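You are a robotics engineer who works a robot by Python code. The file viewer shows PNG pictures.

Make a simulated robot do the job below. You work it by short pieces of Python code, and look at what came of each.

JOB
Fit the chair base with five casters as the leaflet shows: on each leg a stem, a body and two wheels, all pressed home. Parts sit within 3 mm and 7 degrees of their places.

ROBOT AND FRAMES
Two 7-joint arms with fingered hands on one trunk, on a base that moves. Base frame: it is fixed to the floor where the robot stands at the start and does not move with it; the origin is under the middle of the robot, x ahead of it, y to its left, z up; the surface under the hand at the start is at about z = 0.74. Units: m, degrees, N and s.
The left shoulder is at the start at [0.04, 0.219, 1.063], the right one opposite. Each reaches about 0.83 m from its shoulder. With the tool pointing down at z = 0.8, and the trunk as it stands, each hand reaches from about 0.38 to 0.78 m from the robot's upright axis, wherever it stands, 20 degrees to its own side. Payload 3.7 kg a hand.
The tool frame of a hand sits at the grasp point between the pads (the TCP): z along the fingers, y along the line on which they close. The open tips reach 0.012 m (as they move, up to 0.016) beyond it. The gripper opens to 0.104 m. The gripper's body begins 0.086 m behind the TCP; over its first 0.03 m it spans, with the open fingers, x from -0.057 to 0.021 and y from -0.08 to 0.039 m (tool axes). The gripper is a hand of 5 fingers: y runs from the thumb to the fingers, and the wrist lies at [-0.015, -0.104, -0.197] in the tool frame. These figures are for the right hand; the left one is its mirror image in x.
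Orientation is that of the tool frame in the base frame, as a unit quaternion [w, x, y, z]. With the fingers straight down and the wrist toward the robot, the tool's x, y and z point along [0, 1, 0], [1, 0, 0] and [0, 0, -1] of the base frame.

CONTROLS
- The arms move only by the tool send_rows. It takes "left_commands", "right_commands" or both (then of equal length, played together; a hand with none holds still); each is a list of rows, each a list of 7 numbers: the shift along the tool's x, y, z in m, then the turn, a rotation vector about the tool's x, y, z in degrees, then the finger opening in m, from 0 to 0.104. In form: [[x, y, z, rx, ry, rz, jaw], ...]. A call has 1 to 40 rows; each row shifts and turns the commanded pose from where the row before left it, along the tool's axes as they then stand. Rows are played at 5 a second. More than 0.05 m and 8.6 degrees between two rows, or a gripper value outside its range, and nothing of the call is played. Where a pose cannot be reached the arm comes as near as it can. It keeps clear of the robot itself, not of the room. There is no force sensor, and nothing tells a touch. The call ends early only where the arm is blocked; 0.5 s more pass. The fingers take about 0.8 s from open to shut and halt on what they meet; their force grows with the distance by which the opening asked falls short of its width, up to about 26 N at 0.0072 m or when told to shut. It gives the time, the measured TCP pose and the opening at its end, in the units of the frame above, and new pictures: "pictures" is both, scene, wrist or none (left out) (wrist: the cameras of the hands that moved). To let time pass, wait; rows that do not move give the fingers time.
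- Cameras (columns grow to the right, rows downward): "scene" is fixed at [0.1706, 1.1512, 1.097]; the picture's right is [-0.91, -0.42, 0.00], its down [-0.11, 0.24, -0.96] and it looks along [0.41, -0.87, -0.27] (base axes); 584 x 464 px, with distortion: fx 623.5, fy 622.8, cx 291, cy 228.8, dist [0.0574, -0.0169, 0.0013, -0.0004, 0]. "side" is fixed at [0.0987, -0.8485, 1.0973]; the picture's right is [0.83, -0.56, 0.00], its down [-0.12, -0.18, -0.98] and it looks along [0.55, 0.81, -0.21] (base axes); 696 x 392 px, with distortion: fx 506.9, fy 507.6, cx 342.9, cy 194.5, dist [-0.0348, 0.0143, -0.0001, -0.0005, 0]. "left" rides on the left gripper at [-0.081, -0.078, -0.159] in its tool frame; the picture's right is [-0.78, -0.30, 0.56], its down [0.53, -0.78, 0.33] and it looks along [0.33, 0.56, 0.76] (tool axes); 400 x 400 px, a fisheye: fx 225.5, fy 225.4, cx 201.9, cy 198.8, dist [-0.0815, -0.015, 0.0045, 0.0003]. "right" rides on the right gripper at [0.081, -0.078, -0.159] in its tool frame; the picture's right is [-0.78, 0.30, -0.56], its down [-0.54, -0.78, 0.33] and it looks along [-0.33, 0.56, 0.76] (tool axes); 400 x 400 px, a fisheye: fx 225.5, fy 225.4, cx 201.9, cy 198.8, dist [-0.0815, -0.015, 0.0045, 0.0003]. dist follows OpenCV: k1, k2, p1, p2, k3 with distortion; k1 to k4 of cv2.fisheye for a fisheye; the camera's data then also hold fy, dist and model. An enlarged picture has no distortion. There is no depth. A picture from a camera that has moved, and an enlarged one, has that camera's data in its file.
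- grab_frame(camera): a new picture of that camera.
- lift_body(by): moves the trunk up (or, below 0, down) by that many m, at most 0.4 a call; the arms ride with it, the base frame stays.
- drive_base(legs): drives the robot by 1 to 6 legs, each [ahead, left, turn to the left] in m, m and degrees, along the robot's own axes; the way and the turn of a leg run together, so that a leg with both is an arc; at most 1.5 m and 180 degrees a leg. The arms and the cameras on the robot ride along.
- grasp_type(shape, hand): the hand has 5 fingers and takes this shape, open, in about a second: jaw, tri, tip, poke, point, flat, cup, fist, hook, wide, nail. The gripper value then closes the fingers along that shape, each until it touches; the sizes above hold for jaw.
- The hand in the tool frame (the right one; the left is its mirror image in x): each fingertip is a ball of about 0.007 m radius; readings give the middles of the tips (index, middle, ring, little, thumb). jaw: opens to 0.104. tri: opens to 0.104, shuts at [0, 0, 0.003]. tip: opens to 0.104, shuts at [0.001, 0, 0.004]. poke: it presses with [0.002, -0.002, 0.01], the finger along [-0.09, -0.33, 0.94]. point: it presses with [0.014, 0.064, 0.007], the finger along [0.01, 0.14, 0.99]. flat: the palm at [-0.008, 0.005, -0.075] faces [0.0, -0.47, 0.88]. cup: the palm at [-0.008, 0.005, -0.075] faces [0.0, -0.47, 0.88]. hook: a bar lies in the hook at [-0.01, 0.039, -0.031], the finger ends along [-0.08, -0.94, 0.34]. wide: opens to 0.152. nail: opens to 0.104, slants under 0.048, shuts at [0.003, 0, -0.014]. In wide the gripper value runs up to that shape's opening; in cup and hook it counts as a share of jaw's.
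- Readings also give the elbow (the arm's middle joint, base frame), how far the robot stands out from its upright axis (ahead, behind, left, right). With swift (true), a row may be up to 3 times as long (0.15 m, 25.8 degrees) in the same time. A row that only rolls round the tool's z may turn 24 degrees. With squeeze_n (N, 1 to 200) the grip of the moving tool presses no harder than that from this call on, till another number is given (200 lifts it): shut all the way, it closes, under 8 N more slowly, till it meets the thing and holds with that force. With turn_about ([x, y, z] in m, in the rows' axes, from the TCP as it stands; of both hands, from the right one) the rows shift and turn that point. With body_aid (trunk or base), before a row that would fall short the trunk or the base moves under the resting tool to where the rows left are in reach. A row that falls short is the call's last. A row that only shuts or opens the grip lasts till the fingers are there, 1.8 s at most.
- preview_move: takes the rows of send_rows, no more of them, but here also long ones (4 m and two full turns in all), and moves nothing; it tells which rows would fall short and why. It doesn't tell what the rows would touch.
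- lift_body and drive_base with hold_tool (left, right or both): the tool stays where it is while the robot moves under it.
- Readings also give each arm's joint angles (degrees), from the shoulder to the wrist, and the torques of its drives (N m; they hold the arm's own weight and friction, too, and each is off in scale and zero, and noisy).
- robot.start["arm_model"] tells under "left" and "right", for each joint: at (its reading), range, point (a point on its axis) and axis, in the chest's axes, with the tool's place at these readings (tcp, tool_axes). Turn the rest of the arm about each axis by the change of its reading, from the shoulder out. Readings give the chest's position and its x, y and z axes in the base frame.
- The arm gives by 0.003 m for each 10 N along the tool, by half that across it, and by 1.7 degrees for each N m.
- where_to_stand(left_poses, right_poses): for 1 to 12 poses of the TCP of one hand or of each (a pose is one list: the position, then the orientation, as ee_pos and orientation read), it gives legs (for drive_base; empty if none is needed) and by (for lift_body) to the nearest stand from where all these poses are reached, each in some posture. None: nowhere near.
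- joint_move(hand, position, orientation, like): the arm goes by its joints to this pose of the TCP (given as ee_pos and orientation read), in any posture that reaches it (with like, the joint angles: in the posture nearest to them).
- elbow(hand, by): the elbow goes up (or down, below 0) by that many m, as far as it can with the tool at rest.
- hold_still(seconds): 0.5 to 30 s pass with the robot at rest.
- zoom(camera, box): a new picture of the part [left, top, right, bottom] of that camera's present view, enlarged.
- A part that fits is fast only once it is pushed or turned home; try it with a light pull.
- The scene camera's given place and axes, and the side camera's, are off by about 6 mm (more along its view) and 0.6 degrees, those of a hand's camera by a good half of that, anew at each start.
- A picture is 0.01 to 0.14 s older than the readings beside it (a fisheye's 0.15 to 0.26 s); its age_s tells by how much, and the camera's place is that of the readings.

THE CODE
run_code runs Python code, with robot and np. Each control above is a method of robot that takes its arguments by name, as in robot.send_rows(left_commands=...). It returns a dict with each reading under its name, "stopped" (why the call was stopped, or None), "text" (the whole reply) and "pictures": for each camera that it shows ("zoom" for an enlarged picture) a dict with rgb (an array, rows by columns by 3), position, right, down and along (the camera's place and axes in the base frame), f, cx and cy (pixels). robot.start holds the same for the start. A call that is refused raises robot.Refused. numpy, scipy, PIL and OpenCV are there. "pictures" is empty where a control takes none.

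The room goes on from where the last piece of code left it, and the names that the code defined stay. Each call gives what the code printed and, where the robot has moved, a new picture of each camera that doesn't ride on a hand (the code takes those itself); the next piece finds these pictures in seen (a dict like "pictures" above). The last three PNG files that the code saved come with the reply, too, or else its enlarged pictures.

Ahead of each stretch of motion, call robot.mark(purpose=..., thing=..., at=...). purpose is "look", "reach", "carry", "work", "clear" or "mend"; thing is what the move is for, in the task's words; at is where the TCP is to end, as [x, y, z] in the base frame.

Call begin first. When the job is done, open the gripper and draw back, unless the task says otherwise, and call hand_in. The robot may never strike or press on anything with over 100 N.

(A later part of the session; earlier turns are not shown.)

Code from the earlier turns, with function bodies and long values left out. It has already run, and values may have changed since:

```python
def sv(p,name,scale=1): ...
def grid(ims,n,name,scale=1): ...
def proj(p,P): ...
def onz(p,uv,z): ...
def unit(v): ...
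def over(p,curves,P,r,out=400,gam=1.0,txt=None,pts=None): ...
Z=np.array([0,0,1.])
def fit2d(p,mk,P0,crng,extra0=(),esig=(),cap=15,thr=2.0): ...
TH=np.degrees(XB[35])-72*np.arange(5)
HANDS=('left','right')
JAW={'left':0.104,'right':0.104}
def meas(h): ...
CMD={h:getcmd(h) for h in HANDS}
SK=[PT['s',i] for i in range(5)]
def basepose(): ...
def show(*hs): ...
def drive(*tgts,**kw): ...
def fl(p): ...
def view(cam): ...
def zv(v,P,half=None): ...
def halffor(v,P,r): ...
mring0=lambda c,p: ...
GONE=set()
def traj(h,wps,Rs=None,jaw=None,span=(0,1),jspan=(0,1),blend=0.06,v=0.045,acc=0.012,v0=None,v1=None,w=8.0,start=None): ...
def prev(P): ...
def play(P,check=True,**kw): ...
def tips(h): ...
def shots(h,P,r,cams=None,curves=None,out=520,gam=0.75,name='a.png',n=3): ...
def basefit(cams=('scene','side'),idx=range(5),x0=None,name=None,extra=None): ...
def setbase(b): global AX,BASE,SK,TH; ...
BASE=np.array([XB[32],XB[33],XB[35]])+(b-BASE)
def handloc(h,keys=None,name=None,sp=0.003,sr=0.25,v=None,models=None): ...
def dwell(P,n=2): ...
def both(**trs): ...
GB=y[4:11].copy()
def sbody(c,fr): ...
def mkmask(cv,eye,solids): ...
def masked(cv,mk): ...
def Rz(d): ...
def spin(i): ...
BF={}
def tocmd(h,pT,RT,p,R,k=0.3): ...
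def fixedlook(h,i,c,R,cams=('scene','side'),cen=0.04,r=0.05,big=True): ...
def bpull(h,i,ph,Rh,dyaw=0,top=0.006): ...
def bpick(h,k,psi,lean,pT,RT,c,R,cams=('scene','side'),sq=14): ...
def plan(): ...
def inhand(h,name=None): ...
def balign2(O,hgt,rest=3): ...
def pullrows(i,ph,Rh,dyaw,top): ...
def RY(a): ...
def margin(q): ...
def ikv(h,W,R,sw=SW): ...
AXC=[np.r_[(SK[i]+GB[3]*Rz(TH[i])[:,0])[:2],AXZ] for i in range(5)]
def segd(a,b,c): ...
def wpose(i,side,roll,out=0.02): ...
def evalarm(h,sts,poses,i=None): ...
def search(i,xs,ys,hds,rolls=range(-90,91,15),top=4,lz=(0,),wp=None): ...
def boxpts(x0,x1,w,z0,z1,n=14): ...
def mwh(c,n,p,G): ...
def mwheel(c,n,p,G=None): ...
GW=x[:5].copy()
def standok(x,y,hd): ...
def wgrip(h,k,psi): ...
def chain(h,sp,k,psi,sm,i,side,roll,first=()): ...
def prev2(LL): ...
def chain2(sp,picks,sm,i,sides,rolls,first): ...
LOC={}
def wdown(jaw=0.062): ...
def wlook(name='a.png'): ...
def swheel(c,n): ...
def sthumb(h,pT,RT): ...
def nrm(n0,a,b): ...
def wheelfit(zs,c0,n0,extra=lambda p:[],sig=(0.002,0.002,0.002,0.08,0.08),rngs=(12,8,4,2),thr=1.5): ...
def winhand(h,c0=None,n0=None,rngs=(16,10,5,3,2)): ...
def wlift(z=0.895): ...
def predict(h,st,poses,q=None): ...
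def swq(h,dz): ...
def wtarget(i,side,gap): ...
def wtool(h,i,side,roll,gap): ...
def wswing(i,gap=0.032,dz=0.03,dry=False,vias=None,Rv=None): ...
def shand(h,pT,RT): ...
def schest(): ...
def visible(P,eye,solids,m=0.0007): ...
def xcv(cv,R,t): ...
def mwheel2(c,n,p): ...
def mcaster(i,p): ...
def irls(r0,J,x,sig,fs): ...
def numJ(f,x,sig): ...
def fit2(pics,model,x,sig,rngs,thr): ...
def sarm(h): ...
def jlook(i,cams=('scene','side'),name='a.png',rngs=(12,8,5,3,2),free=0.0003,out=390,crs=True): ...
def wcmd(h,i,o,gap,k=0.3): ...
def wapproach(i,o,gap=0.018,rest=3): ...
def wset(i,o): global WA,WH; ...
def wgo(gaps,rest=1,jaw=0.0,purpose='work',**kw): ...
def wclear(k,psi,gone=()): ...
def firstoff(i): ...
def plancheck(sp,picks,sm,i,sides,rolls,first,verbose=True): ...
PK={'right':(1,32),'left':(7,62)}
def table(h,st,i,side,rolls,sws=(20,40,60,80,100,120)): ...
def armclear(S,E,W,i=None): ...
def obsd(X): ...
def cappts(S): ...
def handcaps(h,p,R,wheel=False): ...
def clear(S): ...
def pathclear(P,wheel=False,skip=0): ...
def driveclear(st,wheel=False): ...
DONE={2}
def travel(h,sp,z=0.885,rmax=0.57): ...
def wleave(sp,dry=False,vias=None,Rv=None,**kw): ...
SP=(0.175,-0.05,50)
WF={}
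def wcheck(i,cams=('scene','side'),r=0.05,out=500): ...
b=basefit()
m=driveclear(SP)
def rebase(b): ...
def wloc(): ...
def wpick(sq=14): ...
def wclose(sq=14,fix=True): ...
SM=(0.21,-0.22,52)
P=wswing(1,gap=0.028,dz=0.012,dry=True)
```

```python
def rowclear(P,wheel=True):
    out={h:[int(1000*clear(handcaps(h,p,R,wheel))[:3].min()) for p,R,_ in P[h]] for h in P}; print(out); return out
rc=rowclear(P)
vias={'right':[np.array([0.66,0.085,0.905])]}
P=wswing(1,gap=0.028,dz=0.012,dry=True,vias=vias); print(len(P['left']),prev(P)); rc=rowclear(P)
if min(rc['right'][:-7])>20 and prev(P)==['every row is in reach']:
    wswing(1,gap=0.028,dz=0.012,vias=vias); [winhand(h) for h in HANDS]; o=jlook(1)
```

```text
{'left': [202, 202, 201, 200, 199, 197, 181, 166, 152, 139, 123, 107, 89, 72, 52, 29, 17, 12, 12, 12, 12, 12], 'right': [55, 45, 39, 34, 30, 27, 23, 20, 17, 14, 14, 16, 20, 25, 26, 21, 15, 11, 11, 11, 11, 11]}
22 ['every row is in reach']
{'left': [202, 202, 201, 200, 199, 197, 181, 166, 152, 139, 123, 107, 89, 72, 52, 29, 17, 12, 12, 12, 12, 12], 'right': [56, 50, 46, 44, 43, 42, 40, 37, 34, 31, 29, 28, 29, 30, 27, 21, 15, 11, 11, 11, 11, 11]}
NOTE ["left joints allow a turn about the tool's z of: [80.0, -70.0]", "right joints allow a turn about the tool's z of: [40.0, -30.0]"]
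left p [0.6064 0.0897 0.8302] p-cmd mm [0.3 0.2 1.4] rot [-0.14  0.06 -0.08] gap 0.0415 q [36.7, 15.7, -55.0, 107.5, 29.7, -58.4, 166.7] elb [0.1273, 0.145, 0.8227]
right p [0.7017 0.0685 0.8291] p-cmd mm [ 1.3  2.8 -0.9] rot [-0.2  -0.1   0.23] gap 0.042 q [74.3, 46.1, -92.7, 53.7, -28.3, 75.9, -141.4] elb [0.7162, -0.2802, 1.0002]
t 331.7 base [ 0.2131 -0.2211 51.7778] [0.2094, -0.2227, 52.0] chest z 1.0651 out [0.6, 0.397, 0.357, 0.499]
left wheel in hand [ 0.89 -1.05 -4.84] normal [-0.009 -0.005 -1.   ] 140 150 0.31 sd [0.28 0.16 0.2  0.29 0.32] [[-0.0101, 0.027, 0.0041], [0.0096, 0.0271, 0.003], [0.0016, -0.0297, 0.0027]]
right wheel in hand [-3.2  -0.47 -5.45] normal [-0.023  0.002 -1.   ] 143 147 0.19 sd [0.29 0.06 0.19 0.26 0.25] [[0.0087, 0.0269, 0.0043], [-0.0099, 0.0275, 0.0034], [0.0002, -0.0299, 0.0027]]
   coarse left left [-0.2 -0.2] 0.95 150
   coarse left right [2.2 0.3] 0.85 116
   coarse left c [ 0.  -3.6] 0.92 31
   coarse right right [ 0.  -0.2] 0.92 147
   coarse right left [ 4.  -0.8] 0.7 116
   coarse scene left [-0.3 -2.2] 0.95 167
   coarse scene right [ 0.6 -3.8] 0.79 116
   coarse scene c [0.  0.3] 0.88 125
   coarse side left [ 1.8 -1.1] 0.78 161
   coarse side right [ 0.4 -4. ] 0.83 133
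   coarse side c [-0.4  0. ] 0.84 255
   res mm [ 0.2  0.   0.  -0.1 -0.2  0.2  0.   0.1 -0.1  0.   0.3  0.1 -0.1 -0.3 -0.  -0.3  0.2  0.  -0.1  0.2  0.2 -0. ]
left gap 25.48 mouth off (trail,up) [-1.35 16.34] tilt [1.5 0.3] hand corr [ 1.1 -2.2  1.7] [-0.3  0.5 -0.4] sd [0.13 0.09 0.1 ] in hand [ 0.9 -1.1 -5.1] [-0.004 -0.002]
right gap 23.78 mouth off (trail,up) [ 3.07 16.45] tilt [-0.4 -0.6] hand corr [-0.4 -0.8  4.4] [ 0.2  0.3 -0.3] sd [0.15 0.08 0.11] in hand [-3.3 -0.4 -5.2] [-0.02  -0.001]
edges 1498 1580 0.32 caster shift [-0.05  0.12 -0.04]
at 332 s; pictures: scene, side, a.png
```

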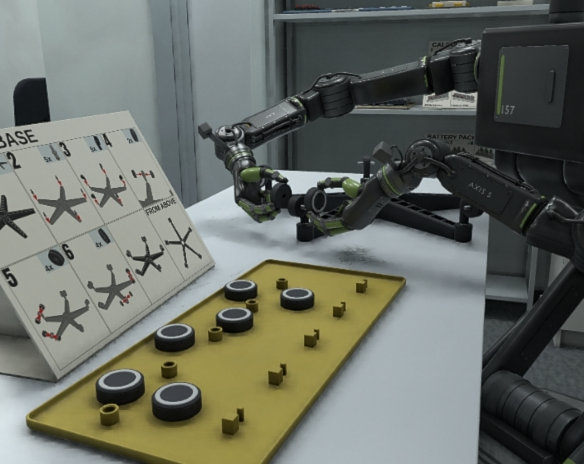

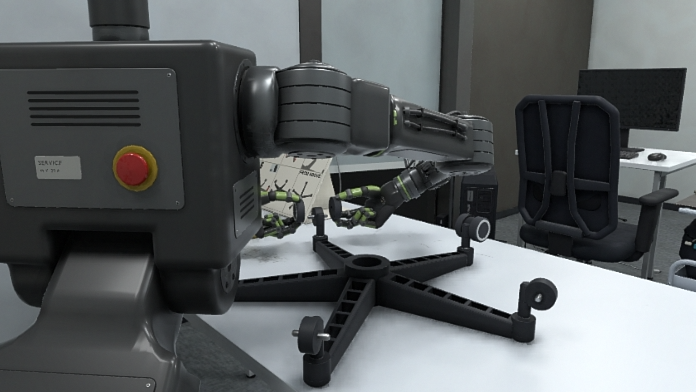

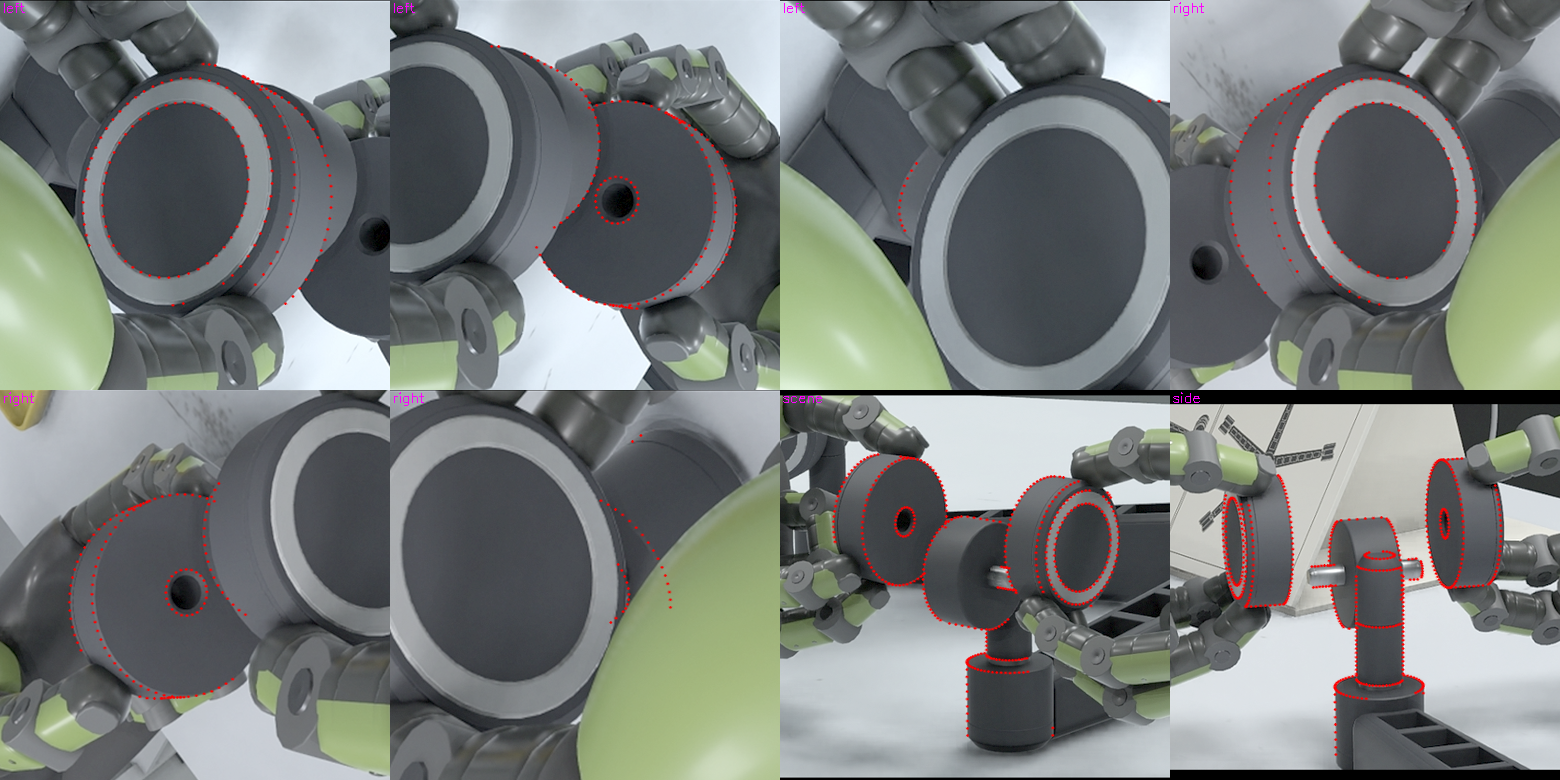

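```python
wapproach(1,o); o=jlook(1)
```

```text
NOTE ["left joints allow a turn about the tool's z of: [80.0, -80.0]", "right joints allow a turn about the tool's z of: [40.0, -30.0]"]
left p [0.614  0.0882 0.8126] p-cmd mm [ 0.3 -0.6 -0.8] rot [-0.    0.08 -0.08] gap 0.0411 q [32.5, 12.2, -52.9, 104.8, 24.9, -57.4, 164.1] elb [0.1337, 0.1205, 0.8079]
right p [0.696  0.068  0.8132] p-cmd mm [1.1 1.6 0.1] rot [-0.07  0.14 -0.35] gap 0.042 q [72.4, 45.7, -92.5, 54.1, -28.5, 74.1, -142.9] elb [0.7128, -0.2798, 0.9917]
t 333.2 base [ 0.2131 -0.2212 51.7778] [0.2094, -0.2227, 52.0] chest z 1.0648 out [0.596, 0.397, 0.337, 0.497]
   coarse left left [0. 0.] 0.98 152
   coarse left right [1.1 1.4] 0.95 84
   coarse left c [-2.6 -2.8] 0.97 34
   coarse right right [ 0.  -0.2] 0.92 147
   coarse right left [ 4.9 -2.9] 0.74 88
   coarse right c [ 5.5 -4.3] 0.86 44
   coarse scene left [-2.2 -2.5] 0.94 168
   coarse scene right [ 1.6 -5.7] 0.79 103
   coarse scene c [0.  0.3] 0.83 99
   coarse side left [ 2.5 -1.8] 0.79 160
   coarse side right [-1.4 -5.1] 0.84 128
   coarse side c [-0.4  0. ] 0.81 255
   res mm [ 0.  -0.1 -0.1  0.1  0.1  0.1 -0.   0.1  0.  -0.  -0.   0.   0.3  0.1 -0.1  0.3  0.  -0.3  0.1 -0.2  0.  -0.2  0.2  0. ]
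left gap 16.83 mouth off (trail,up) [0.56 0.01] tilt [-0.5 -0.2] hand corr [ 2.2 -0.9  2.4] [-0.   0.  -0.1] sd [0.14 0.09 0.1 ] in hand [ 1. -1. -5.] [-0.002 -0.003]
right gap 17.95 mouth off (trail,up) [ 1.38 -0.43] tilt [-0.4  0.1] hand corr [-1.5 -0.1  5.6] [-0.1 -0.2 -0.1] sd [0.17 0.09 0.13] in hand [-3.2 -0.4 -5.4] [-0.025  0.   ]
edges 1391 1449 0.29 caster shift [-0.04  0.14 -0.07]
at 333 s; pictures: scene, side, a.png
```

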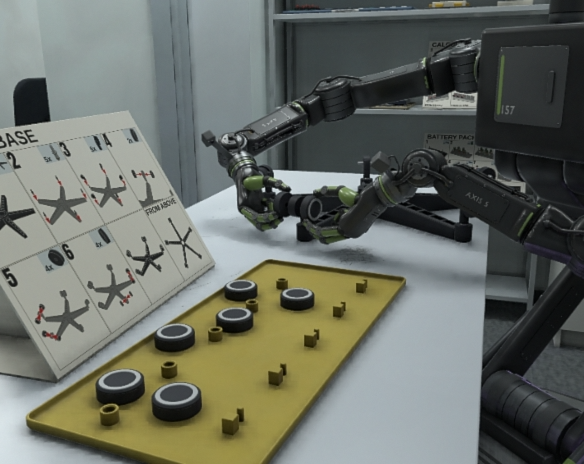

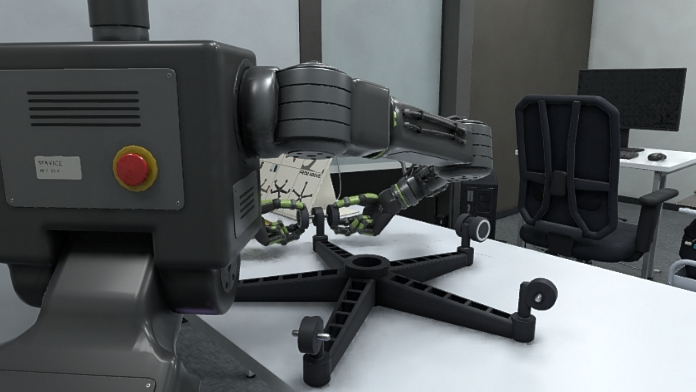

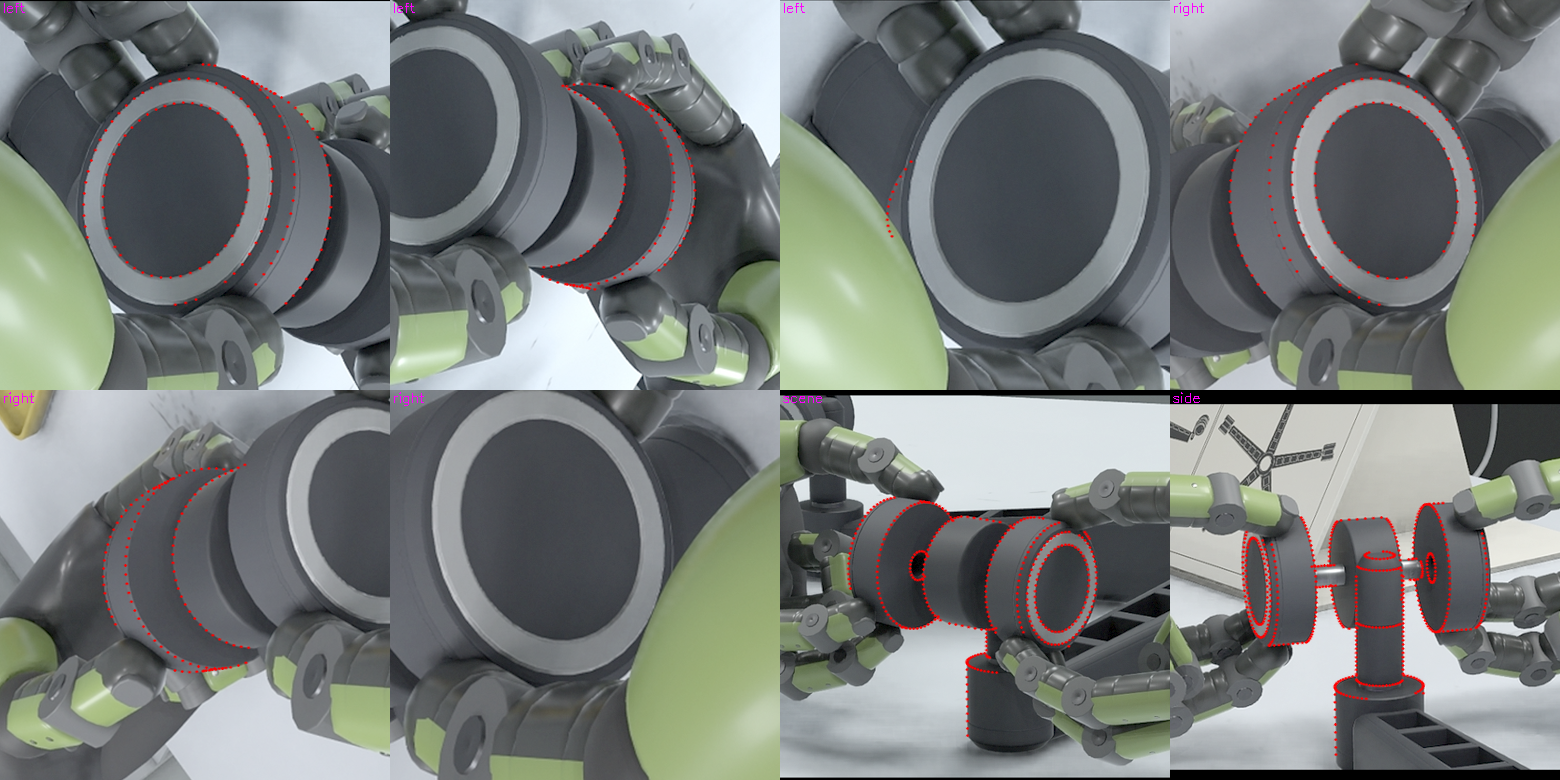

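```python
def wpush(i,o,deep=-0.009,pull=0.004):
    wset(i,o); lag=wgo([0.016,0.0135,0.0105,0.0075],0)
    if max(lag.values())>0.003: print('caught?'); return jlook(i)
    wgo([0.004,0.0005,-0.003,-0.006,deep],1)
    wgo([-0.004,0.0005,pull],3)
    return jlook(i,free=0.002)
o=wpush(1,o)
```

```text
NOTE ["left joints allow a turn about the tool's z of: [80.0, -80.0]", "right joints allow a turn about the tool's z of: [40.0, -30.0]"]
left lag -1.0 p-cmd [ 1.1  0.2 -0.1] force [-4.3  0.6  0.7] gap 0.0407
right lag 0.8 p-cmd [0.8 0.2 0.4] force [-0.2  0.6 -0.5] gap 0.0412
NOTE ["left joints allow a turn about the tool's z of: [80.0, -80.0]", "right joints allow a turn about the tool's z of: [50.0, -30.0]"]
left lag 6.2 p-cmd [-5.6  3.  -0.6] force [-19.3   3.8   1.7] gap 0.0414
right lag 8.6 p-cmd [ 8.1 -2.9 -1.1] force [14.1 -9.2  3.3] gap 0.0421
NOTE ["left joints allow a turn about the tool's z of: [80.0, -80.0]", "right joints allow a turn about the tool's z of: [50.0, -30.0]"]
left lag -4.9 p-cmd [ 4.7 -1.6  0.9] force [ 2.4 -0.1 -0.5] gap 0.0403
right lag -3.5 p-cmd [-3.3  1.1  0.2] force [-3.6  3.  -0.4] gap 0.04
   coarse left left [ 1.  -0.6] 0.94 153
   coarse left right [2.2 1.4] 0.93 66
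   coarse left c [-0.8 -3.1] 0.86 30
   coarse right right [-0.6 -0.2] 0.89 147
   coarse right left [ 6.5 -3.4] 0.7 76
   coarse right c [-5.7 -3.7] 0.71 31
   coarse scene left [-1.9 -1.9] 0.89 172
   coarse scene right [ 2.5 -6. ] 0.93 74
   coarse scene c [0.  0.3] 0.83 57
   coarse side left [ 2.9 -1.1] 0.76 163
   coarse side right [-1.8 -5.4] 0.82 74
   coarse side c [0. 0.] 0.8 200
   res mm [-0.   0.  -0.1 -0.1  0.   0.2  0.1  0.3 -0.1  0.1 11.  -0.4  0.1  0.1 -0.3  0.2  0.1 -0.3  0.1  0.  -0.1 -0.1 -0.1  0. ]
left gap 0.88 mouth off (trail,up) [ 0.15 -0.1 ] tilt [-0.2  0.2] hand corr [ 0.9 -1.9  1.7] [-0.2 -0.1 -0.2] sd [0.14 0.09 0.09] in hand [ 0.2 -0.5 -3.8] [ 0.001 -0.008]
right gap 0.46 mouth off (trail,up) [0.33 0.05] tilt [0.5 0.6] hand corr [-1.9 -0.3  6.4] [ 0.3 -0.5  0.4] sd [0.17 0.12 0.12] in hand [-3.  -0.2 -4.4] [-0.024 -0.007]
edges 1221 1288 0.37 caster shift [ 0.09  0.06 -0.07]
at 337 s; pictures: scene, side, a.png
```

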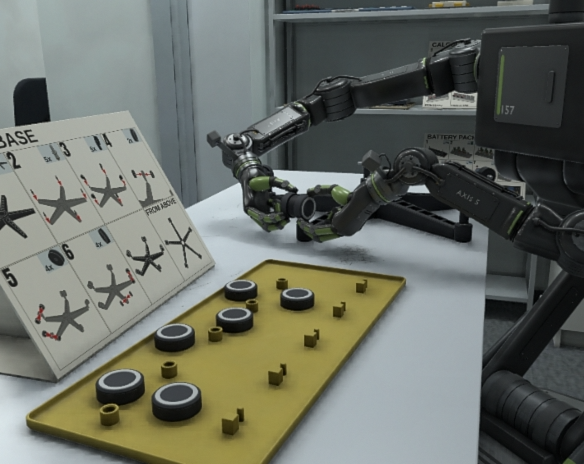

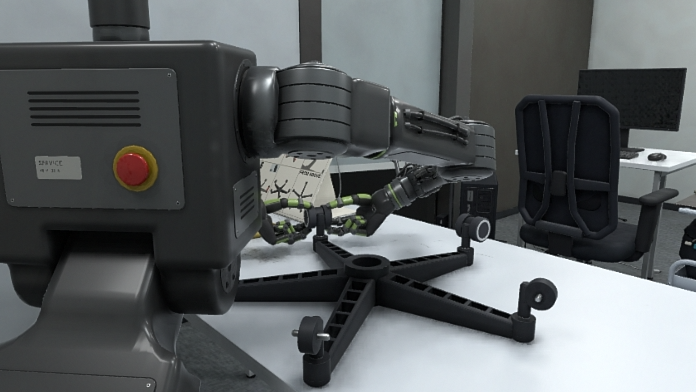

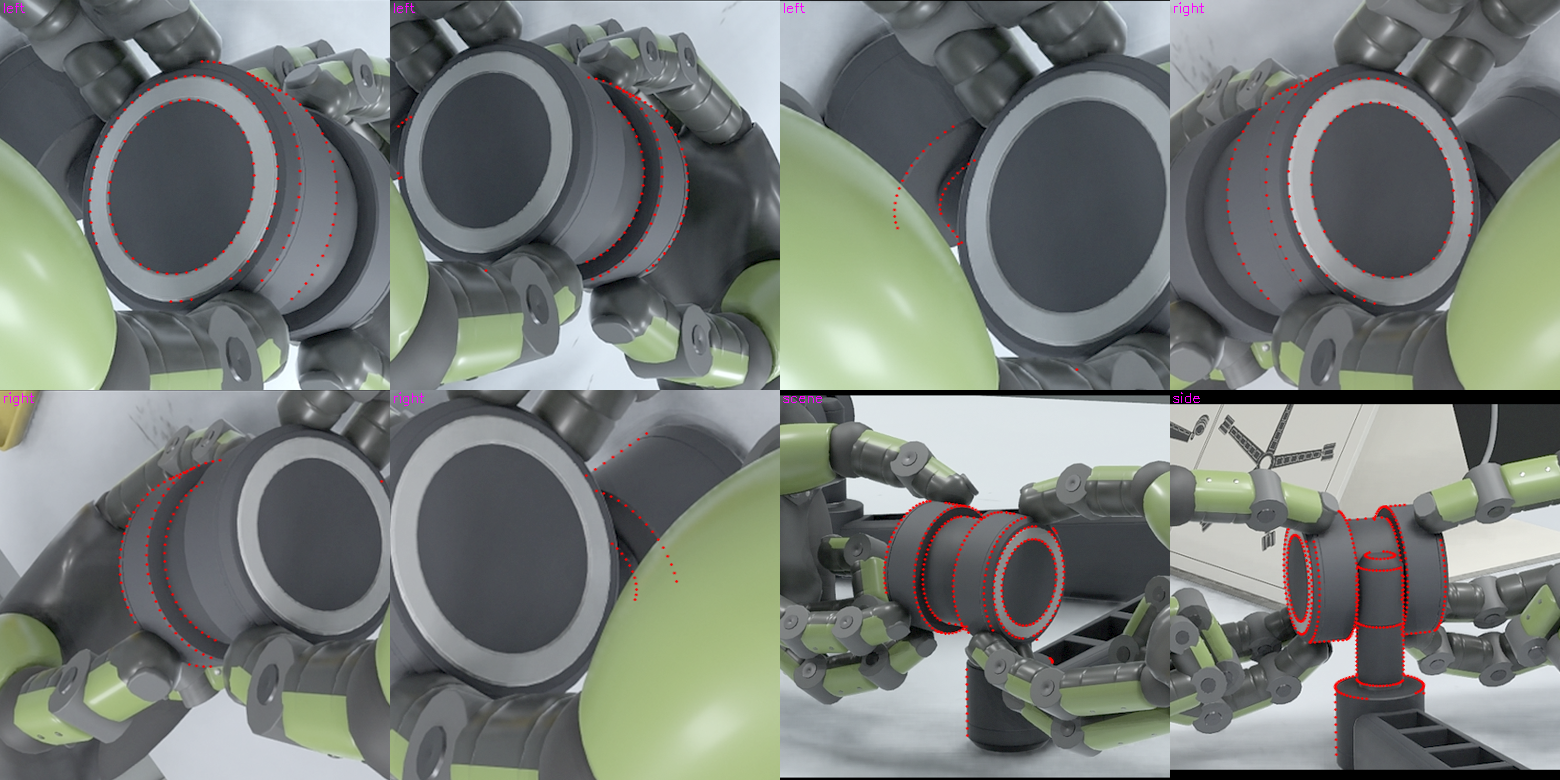

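```python
grid(wcheck(1,r=0.04,out=780),2,'a.png')
```

```text
leg B gaps 0.97 0.32 sd [0.06 0.08] off [ 0.1  -0.11  0.13  0.03] tilt [-0.2  0.1  0.4  0.5] shift [ 0.11  0.01 -0.01] 705 736 0.36 ['scene', 'side']
at 337 s; pictures: a.png
```

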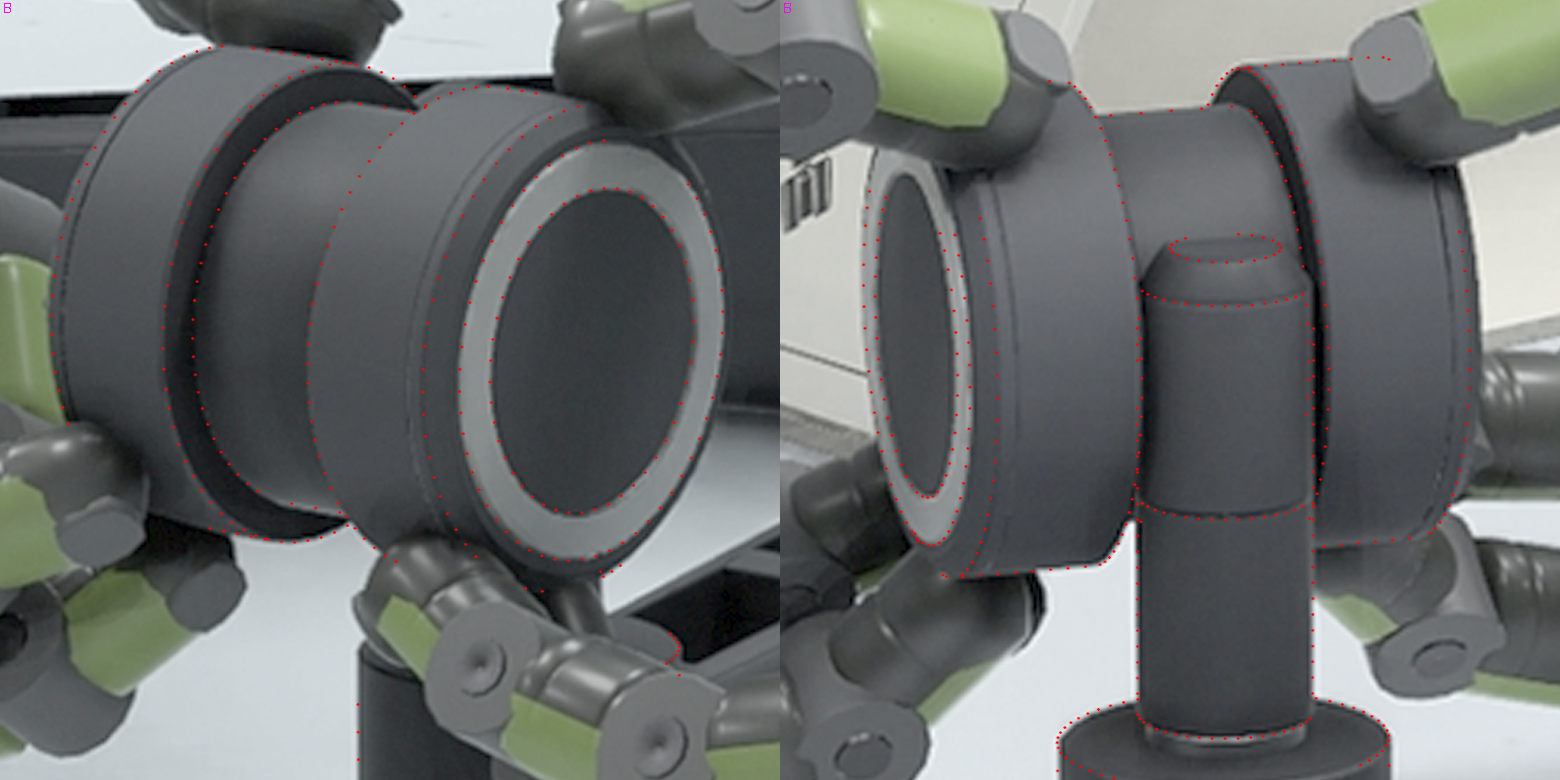

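```python
DONE.add(1)
PK={'right':(4,35),'left':(8,35)}; print(wclear(4,35),wclear(8,35))
for sp,sm in [((0.08,0.32,20),(-0.02,0.2,-32)),((0.08,0.32,20),(0.0,0.26,-38)),((0.06,0.38,12),(-0.05,0.24,-32))]:
    for r in (0,-15):
        plancheck(sp,PK,sm,0,{'left':-1,'right':1},{'left':r,'right':-r},firstoff(1))
```

```text
0.00951053749344845 0.007198533936906397
A (0.08, 0.32, 20) (-0.02, 0.2, -32) {'left': 0, 'right': 0} preview: ok
     left [ 68.  31. -77.  85.  37. -76.  72.] err 0.000 elb [0.24 0.77 0.97] clear 0.154 margin 39
     left [ 35.  38. -41. 102.  91. -69. 129.] err 0.000 elb [0.36 0.44 0.86] clear 0.051 margin 42
     left [ 37.  34. -44. 102.  87. -67. 132.] err 0.000 elb [0.36 0.41 0.86] clear 0.045 margin 40
     right [  97.   20. -119.  101. -131.   53.  -93.] err 0.000 elb [0.51 0.14 1.09] clear 0.170 margin 28
     right [  80.   53. -103.  102.  -47.   38.  -73.] err 0.000 elb [-0.06 -0.32  1.02] clear 0.156 margin 42
     right [  81.   48. -105.  102.  -49.   34.  -69.] err 0.000 elb [-0.04 -0.31  1.02] clear 0.154 margin 42
A (0.08, 0.32, 20) (-0.02, 0.2, -32) {'left': -15, 'right': 15} preview: ok
     left [ 68.  31. -77.  85.  37. -76.  72.] err 0.000 elb [0.24 0.77 0.97] clear 0.154 margin 39
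     left [ 38.  34. -40.  96.  97. -78. 136.] err 0.000 elb [0.37 0.41 0.86] clear 0.049 margin 36
     left [ 39.  30. -42.  95.  94. -77. 139.] err 0.000 elb [0.37 0.39 0.86] clear 0.044 margin 33
     right [  97.   20. -119.  101. -131.   53.  -93.] err 0.000 elb [0.51 0.14 1.09] clear 0.170 margin 28
     right [  81.   50. -104.   95.  -38.   49.  -68.] err 0.000 elb [-0.04 -0.32  1.03] clear 0.132 margin 43
     right [  81.   45. -105.   95.  -39.   45.  -65.] err 0.000 elb [-0.02 -0.31  1.02] clear 0.139 margin 42
A (0.08, 0.32, 20) (0.0, 0.26, -38) {'left': 0, 'right': 0} preview: ok
     left [ 68.  31. -77.  85.  37. -76.  72.] err 0.000 elb [0.24 0.77 0.97] clear 0.154 margin 39
     left [ 35.  35. -41. 104.  85. -65. 136.] err 0.000 elb [0.4  0.45 0.86] clear 0.043 margin 36
     left [ 36.  31. -43. 102.  81. -65. 139.] err 0.000 elb [0.4  0.42 0.85] clear 0.038 margin 33
     right [  97.   20. -119.  101. -131.   53.  -93.] err 0.000 elb [0.51 0.14 1.09] clear 0.170 margin 28
     right [  79.   49. -101.   90.  -40.   50.  -84.] err 0.000 elb [-0.07 -0.25  1.02] clear 0.156 margin 46
     right [  80.   45. -102.   91.  -42.   46.  -80.] err 0.000 elb [-0.05 -0.25  1.02] clear 0.154 margin 45
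A (0.08, 0.32, 20) (0.0, 0.26, -38) {'left': -15, 'right': 15} preview: ok
     left [ 68.  31. -77.  85.  37. -76.  72.] err 0.000 elb [0.24 0.77 0.97] clear 0.154 margin 39
     left [ 37.  32. -39.  97.  92. -75. 142.] err 0.000 elb [0.4  0.42 0.85] clear 0.042 margin 30
     left [ 38.  28. -41.  96.  89. -73. 145.] err 0.000 elb [0.4  0.4  0.85] clear 0.038 margin 27
     right [  97.   20. -119.  101. -131.   53.  -93.] err 0.000 elb [0.51 0.14 1.09] clear 0.170 margin 28
     right [  81.   44. -103.   82.  -35.   61.  -76.] err 0.000 elb [-0.05 -0.25  1.02] clear 0.132 margin 44
     right [  81.   41. -103.   84.  -35.   57.  -73.] err 0.000 elb [-0.03 -0.24  1.02] clear 0.139 margin 44
A (0.06, 0.38, 12) (-0.05, 0.24, -32) {'left': 0, 'right': 0} preview: ok
     left [ 68.  34. -78.  90.  35. -82.  80.] err 0.000 elb [0.27 0.81 0.97] clear 0.154 margin 33
     left [ 40.  29. -40.  91.  89. -73. 125.] err 0.000 elb [0.34 0.43 0.86] clear 0.047 margin 42
     left [ 41.  25. -42.  90.  86. -71. 128.] err 0.000 elb [0.34 0.4  0.86] clear 0.044 margin 44
     right [  95.   21. -117.   99. -129.   48. -104.] err 0.000 elb [0.46 0.14 1.08] clear 0.170 margin 30
     right [  79.   49. -101.   89.  -41.   46.  -80.] err 0.000 elb [-0.07 -0.27  1.02] clear 0.156 margin 46
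     right [  80.   45. -102.   90.  -42.   42.  -77.] err 0.000 elb [-0.05 -0.27  1.02] clear 0.154 margin 45
A (0.06, 0.38, 12) (-0.05, 0.24, -32) {'left': -15, 'right': 15} preview: ok
     left [ 68.  34. -78.  90.  35. -82.  80.] err 0.000 elb [0.27 0.81 0.97] clear 0.154 margin 33
     left [ 43.  26. -38.  83.  94. -83. 132.] err 0.000 elb [0.34 0.4  0.86] clear 0.050 margin 32
     left [ 44.  22. -40.  82.  92. -81. 135.] err 0.000 elb [0.34 0.38 0.86] clear 0.048 margin 34
     right [  95.   21. -117.   99. -129.   48. -104.] err 0.000 elb [0.46 0.14 1.08] clear 0.170 margin 30
     right [  81.   45. -103.   82.  -34.   57.  -73.] err 0.000 elb [-0.05 -0.27  1.02] clear 0.132 margin 44
     right [  81.   42. -103.   83.  -35.   54.  -71.] err 0.000 elb [-0.03 -0.26  1.02] clear 0.139 margin 44
at 337 s; pictures: scene, side
```

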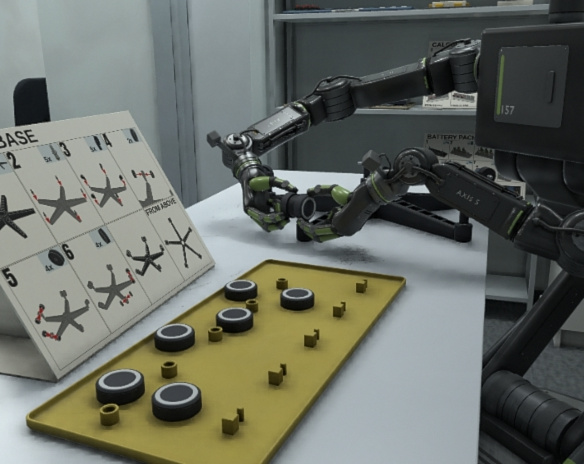

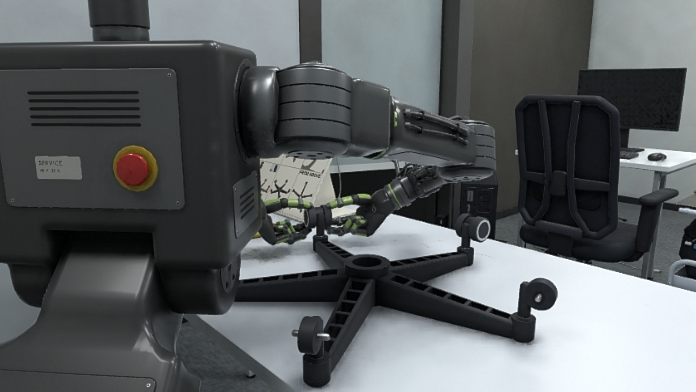

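```python
SP=(0.08,0.32,20); P=wleave(SP,dry=True); rc=rowclear(P,False)
vias={'right':[np.array([0.66,0.10,0.905])]}
P=wleave(SP,dry=True,vias=vias); rc=rowclear(P,False); print(P['left'][-1][0],P['right'][-1][0])
```

```text
21 ['every row is in reach']
left leaflet/caster/leg/table mm [220.  37.  94.  83.]
right leaflet/caster/leg/table mm [148.  29.  84.  65.]
{'left': [-9, -9, 1, 18, 26, 37, 59, 77, 94, 111, 121, 131, 142, 153, 166, 179, 195, 212, 232, 250, 256], 'right': [-8, -8, 0, 16, 25, 31, 36, 32, 28, 29, 32, 36, 40, 44, 48, 55, 63, 73, 86, 99, 106]}
21 ['every row is in reach']
left leaflet/caster/leg/table mm [220.  37.  94.  83.]
right leaflet/caster/leg/table mm [149.  31.  85.  66.]
{'left': [-9, -9, 1, 18, 26, 37, 59, 77, 94, 111, 121, 131, 142, 153, 166, 179, 195, 212, 232, 250, 256], 'right': [-8, -8, 0, 16, 25, 31, 37, 35, 34, 37, 42, 46, 49, 52, 55, 61, 67, 75, 87, 99, 106]}
[0.4398 0.302  0.885 ] [0.5443 0.1675 0.885 ]
at 337 s; pictures: scene, side
```

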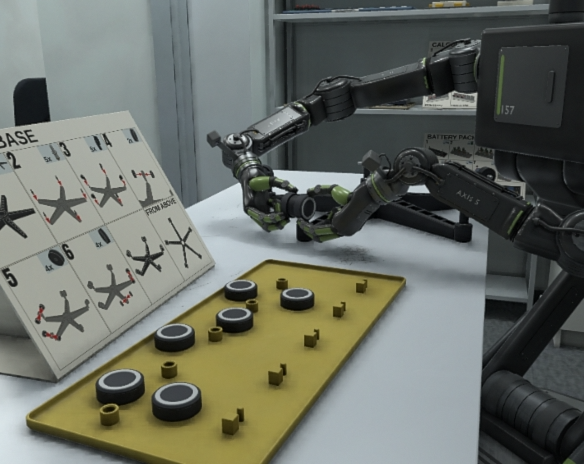

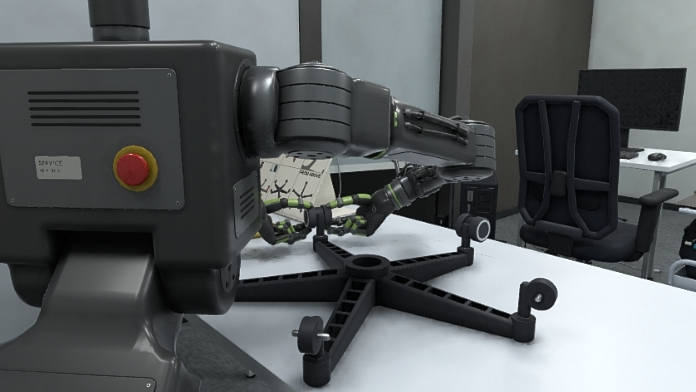

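```python
wleave(SP,vias=vias)
b=basefit(); rebase(b); grid(wcheck(1),2,'c.png')
if driveclear(SP)>0.015: drive(SP); show()
```

```text
NOTE ["left joints allow a turn about the tool's z of: [80.0, -80.0]", "right joints allow a turn about the tool's z of: [50.0, -30.0]"]
NOTE ["left joints allow a turn about the tool's z of: [160.0, -120.0]", "right joints allow a turn about the tool's z of: [60.0, -40.0]"]
left p [0.4393 0.3007 0.8877] p-cmd mm [-0.5 -1.3  2.7] rot [-0.18  0.27  0.15] gap 0.0615 q [75.6, 33.1, -67.0, 102.2, 44.1, -98.0, 72.1] elb [0.105, 0.2564, 1.0026]
right p [0.5434 0.167  0.8849] p-cmd mm [-0.9 -0.5 -0.1] rot [-0.11  0.02 -0.09] gap 0.0605 q [111.9, 23.6, -113.0, 105.1, -111.3, 57.8, -103.4] elb [0.6687, -0.1694, 1.1648]
t 343.4 base [ 0.2127 -0.2206 51.7778] [0.2094, -0.2227, 52.0] chest z 1.0647 out [0.618, 0.397, 0.45, 0.397]
base moved mm/deg [-0.01 -0.01] -0.044 n 524 760 0.4
leg B gaps 0.77 0.63 sd [0.05 0.08] off [ 0.12  0.02  0.35 -0.07] tilt [-0.1  0.2  0.4  0. ] shift [-0.02  0.05 -0.06] 881 921 0.33 ['scene', 'side']
left drive: leaflet/caster/leg/table mm [142. 263. 309. 135.] end [ 0.08   0.32  19.998]
right drive: leaflet/caster/leg/table mm [145. 115. 164. 132.] end [ 0.08   0.32  19.998]
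left p [0.5499 0.6375 0.8848] p-cmd mm [ 0.1  0.8 -1.4] rot [-0.03  0.12 -0.11] gap 0.0615 q [75.5, 33.1, -67.0, 102.2, 44.1, -98.0, 72.1] elb [0.2461, 0.7744, 1.0032]
right p [0.5683 0.4668 0.8851] p-cmd mm [0.7 0.1 0.8] rot [-0.02 -0.01 -0.08] gap 0.0605 q [111.8, 23.5, -113.1, 105.0, -111.4, 57.8, -103.4] elb [0.4901, 0.1127, 1.1665]
t 347.0 base [ 0.0814  0.3156 19.6762] [0.0825, 0.3168, 19.7] chest z 1.064 out [0.618, 0.397, 0.45, 0.396]
at 347 s; pictures: scene, side, c.png
```

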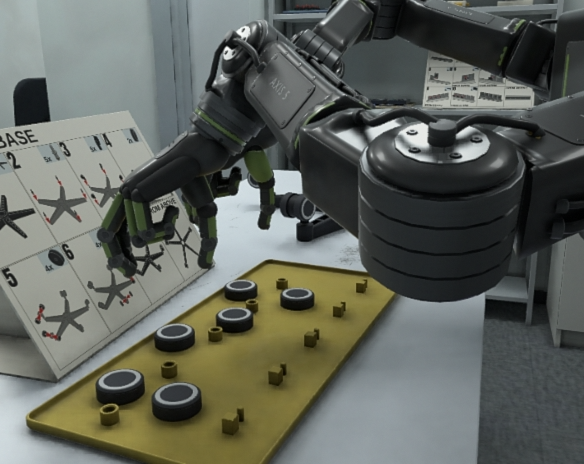

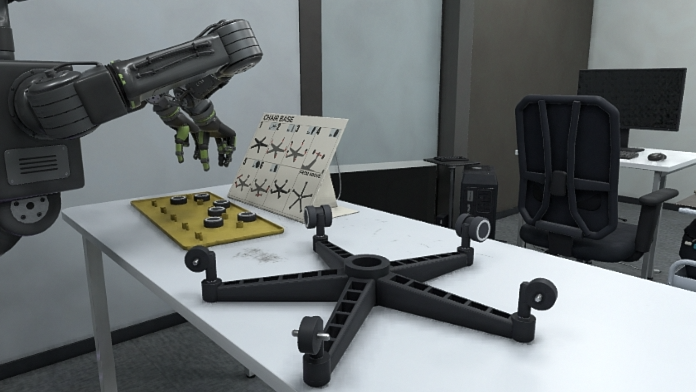

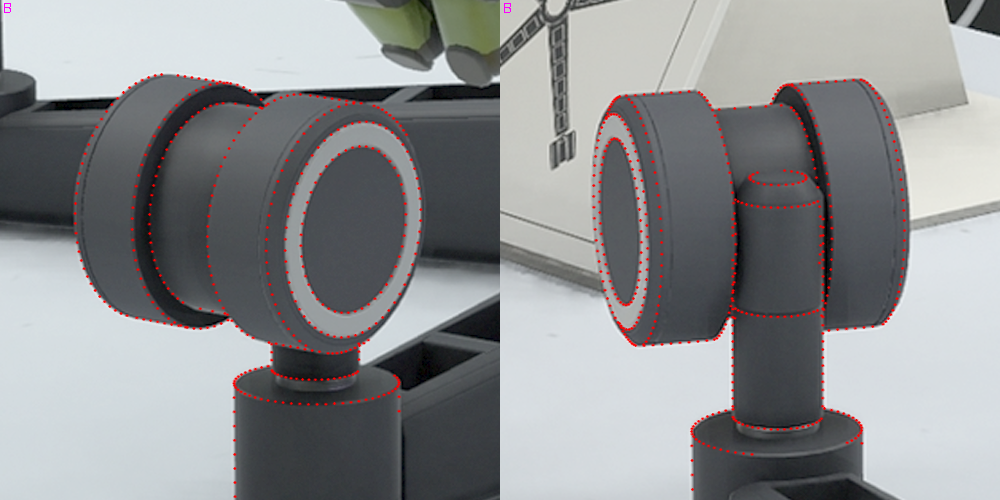

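```python
wpick()
```

```text
loc left [-0.7 -1.5  0.2] [-0.06 -0.03 -0.04] rms 0.03 3
left off from plan [-41.8 -40.1 127.4]
loc right [ 1.3 -2.   0.1] [ 0.1  -0.   -0.03] rms 0.02 5
right off from plan [  0.9  -8.2 124.9]
left leaflet/caster/leg/table mm [ 47. 461. 508.  28.]
right leaflet/caster/leg/table mm [ 91. 321. 360.  29.]
NOTE ["left joints allow a turn about the tool's z of: [110.0, -90.0]", "right joints allow a turn about the tool's z of: [80.0, -30.0]"]
left p [0.5921 0.6751 0.7796] p-cmd mm [ 0.5 -2.3 -0.2] rot [-0.08  0.19  0.13] gap 0.0617 q [67.3, 31.9, -71.8, 87.3, 36.1, -80.0, 68.4] elb [0.2369, 0.7662, 0.962]
right p [0.5668 0.4762 0.7817] p-cmd mm [-0.3  1.2 -0.3] rot [0.01 0.08 0.09] gap 0.0605 q [99.6, 20.0, -117.7, 101.8, -127.4, 54.0, -94.6] elb [0.5075, 0.1371, 1.1056]
t 349.1 base [ 0.0815  0.3153 19.6708] [0.0825, 0.3168, 19.7] chest z 1.0635 out [0.671, 0.397, 0.446, 0.379]
loc left [-1.2  0.3  0.2] [-0.02  0.    0.03] rms 0.01 3
left off from plan [ 0.9  0.4 21.1]
loc right [ 0.3 -1.3  2.6] [-0.04  0.03 -0.  ] rms 0.0 3
right off from plan [-0.6  1.1 22.3]
NOTE ["left joints allow a turn about the tool's z of: [110.0, -90.0]", "right joints allow a turn about the tool's z of: [80.0, -30.0]"]
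left p [0.5906 0.6752 0.7599] p-cmd mm [-0.3 -1.3  1.5] rot [-0.02  0.2   0.18] gap 0.0617 q [65.3, 31.6, -72.3, 86.5, 34.3, -78.1, 69.2] elb [0.2341, 0.764, 0.9531]
right p [0.5665 0.4744 0.76  ] p-cmd mm [-1.2  0.3  0.7] rot [0.03 0.02 0.15] gap 0.0605 q [96.8, 19.8, -118.6, 100.8, -130.7, 53.1, -93.1] elb [0.5065, 0.1398, 1.0912]
t 350.4 base [ 0.0815  0.3153 19.6708] [0.0825, 0.3168, 19.7] chest z 1.0635 out [0.67, 0.397, 0.445, 0.379]
loc left [-0.9 -0.7 -0. ] [ 0.01 -0.09 -0.07] rms 0.02 3
left off from plan [-0.7 -0.2  0.6] tool frame [-0.8  0.  -4.3] [[-0.0093, 0.038, 0.0037], [0.0094, 0.0379, 0.0027], [0.0253, -0.0073, -0.0548], [0.0363, -0.0085, -0.0621], [0.0005, -0.0385, 0.0025]]
loc right [ 0.8 -1.   1.4] [-0.01  0.08 -0.06] rms 0.02 4
right off from plan [ 0.3 -1.  -0.1] tool frame [-0.3  0.5 -5.4] [[0.0088, 0.0381, 0.0043], [-0.0071, 0.038, 0.0028], [-0.0252, -0.0077, -0.0549], [-0.037, -0.0079, -0.0621], [0.0, -0.0394, 0.0028]]
at 350 s; pictures: scene, side, a.png
```

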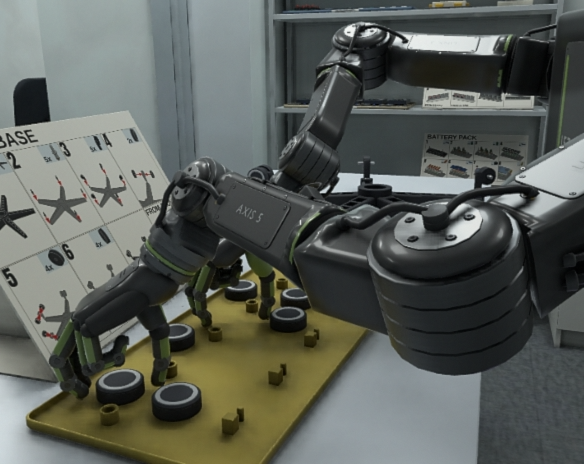

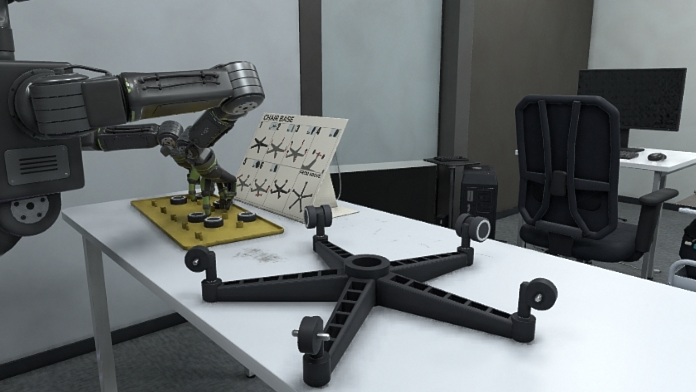

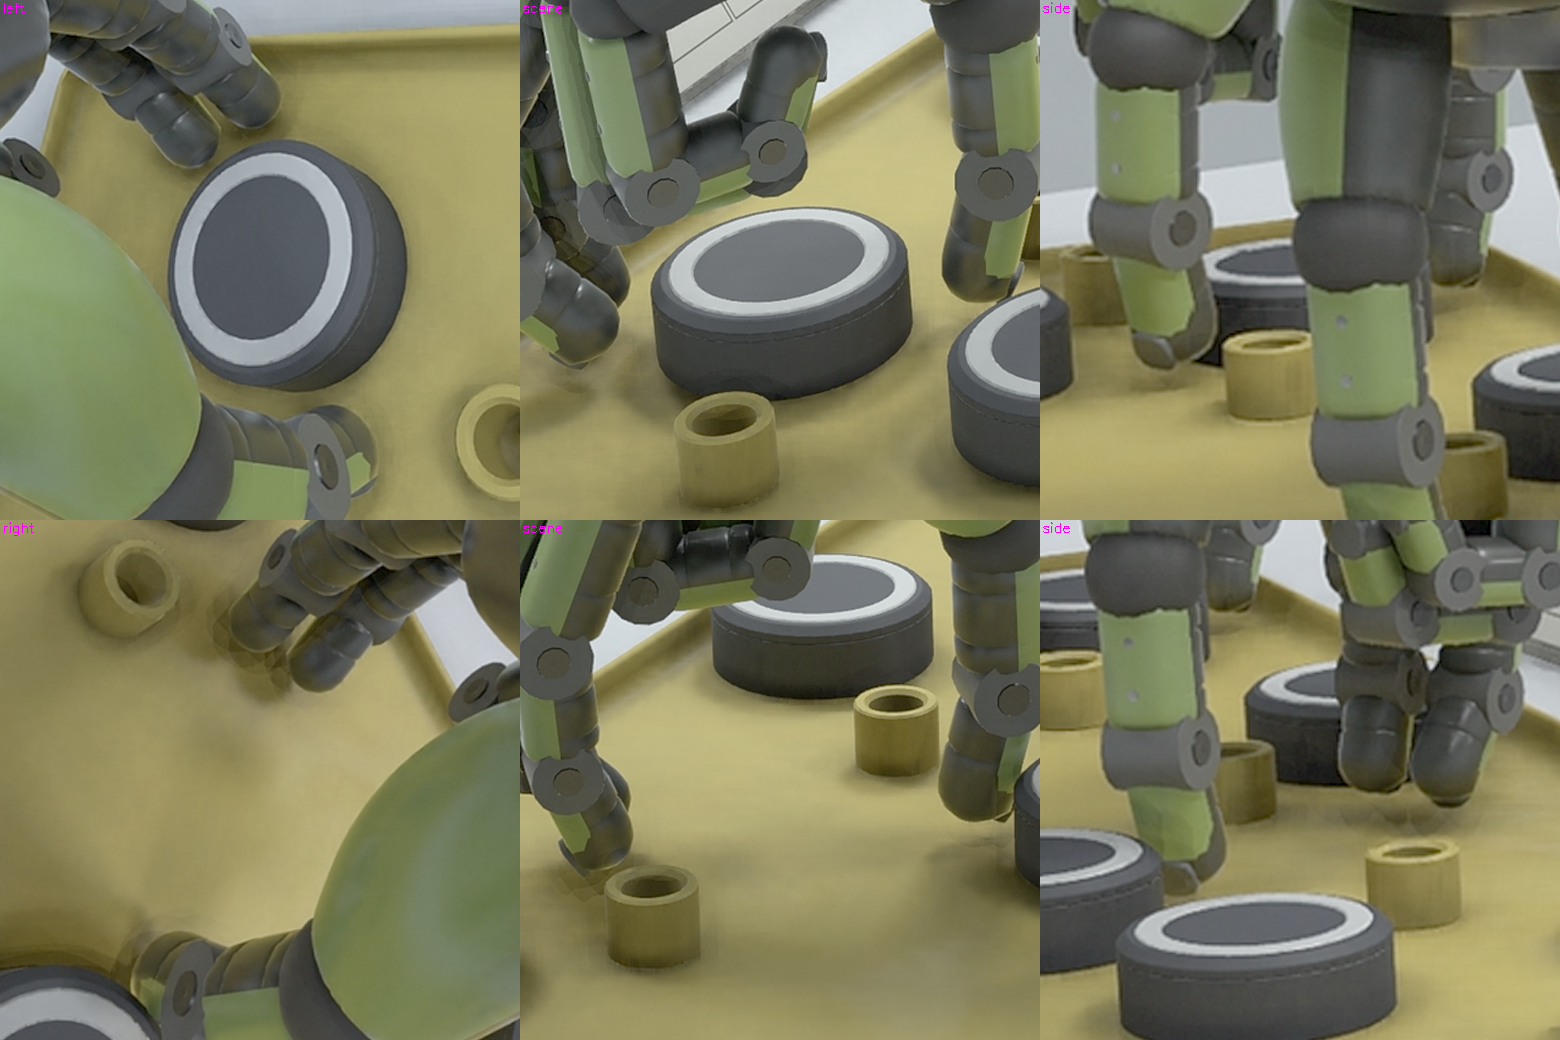

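```python
vs={c:view(c) for c in ('scene','side','right','left')}
P0=onz(vs['scene'],(288,314),0.7651); print(P0)
def locwheel(P0,cams=('scene','side'),show_=True):
    zs=[zv(vs[c],P0-Z*0.006,max({'scene':48,'side':57}[c],0.05*vs[c]['f']/np.linalg.norm(P0-vs[c]['position']))) for c in cams]
    P,e,info,cv=fit2d(zs[0],mring0,P0,45); P=onz(zs[0],proj(zs[0],P)[0],0.7651)
    c,n,info,cv=wheelfit(zs,P,Z,lambda p:shand('right',*meas('right'))+shand('left',*meas('left')),sig=(0.003,0.003,0.002,0.05,0.05))
    print(c.round(4),n.round(3),info['n'],info['tot'],round(info['med'],2)); return c,[over(z,cv(z),c-Z*0.006,0.06,520,0.6) for z in zs]
c4,ims=locwheel(P0)
z=zv(vs['right'],c4,halffor(vs['right'],c4,0.06)); ims.append(over(z,mwheel(c4,Z,z),c4,0.06,520,0.6))
grid(ims,3,'a.png')
z=zv(vs['scene'],np.array([0.54,0.5,0.76]),190); sv(z,'b.png',1.6); sv(vs['right'],'c.png',2)
print('thumb',tips('right')[4],np.linalg.norm(tips('right')[4][:2]-c4[:2]))
b=basefit()
```

```text
[0.5007 0.4479 0.7651]
[0.5018 0.4455 0.7651] [-0.002 -0.001  1.   ] 373 381 0.22
thumb [0.5343 0.4517 0.7573] 0.033082154625807506
base moved mm/deg [-0.1  -0.14] 0.002 n 435 760 0.36
at 350 s; pictures: a.png, b.png, c.png
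```

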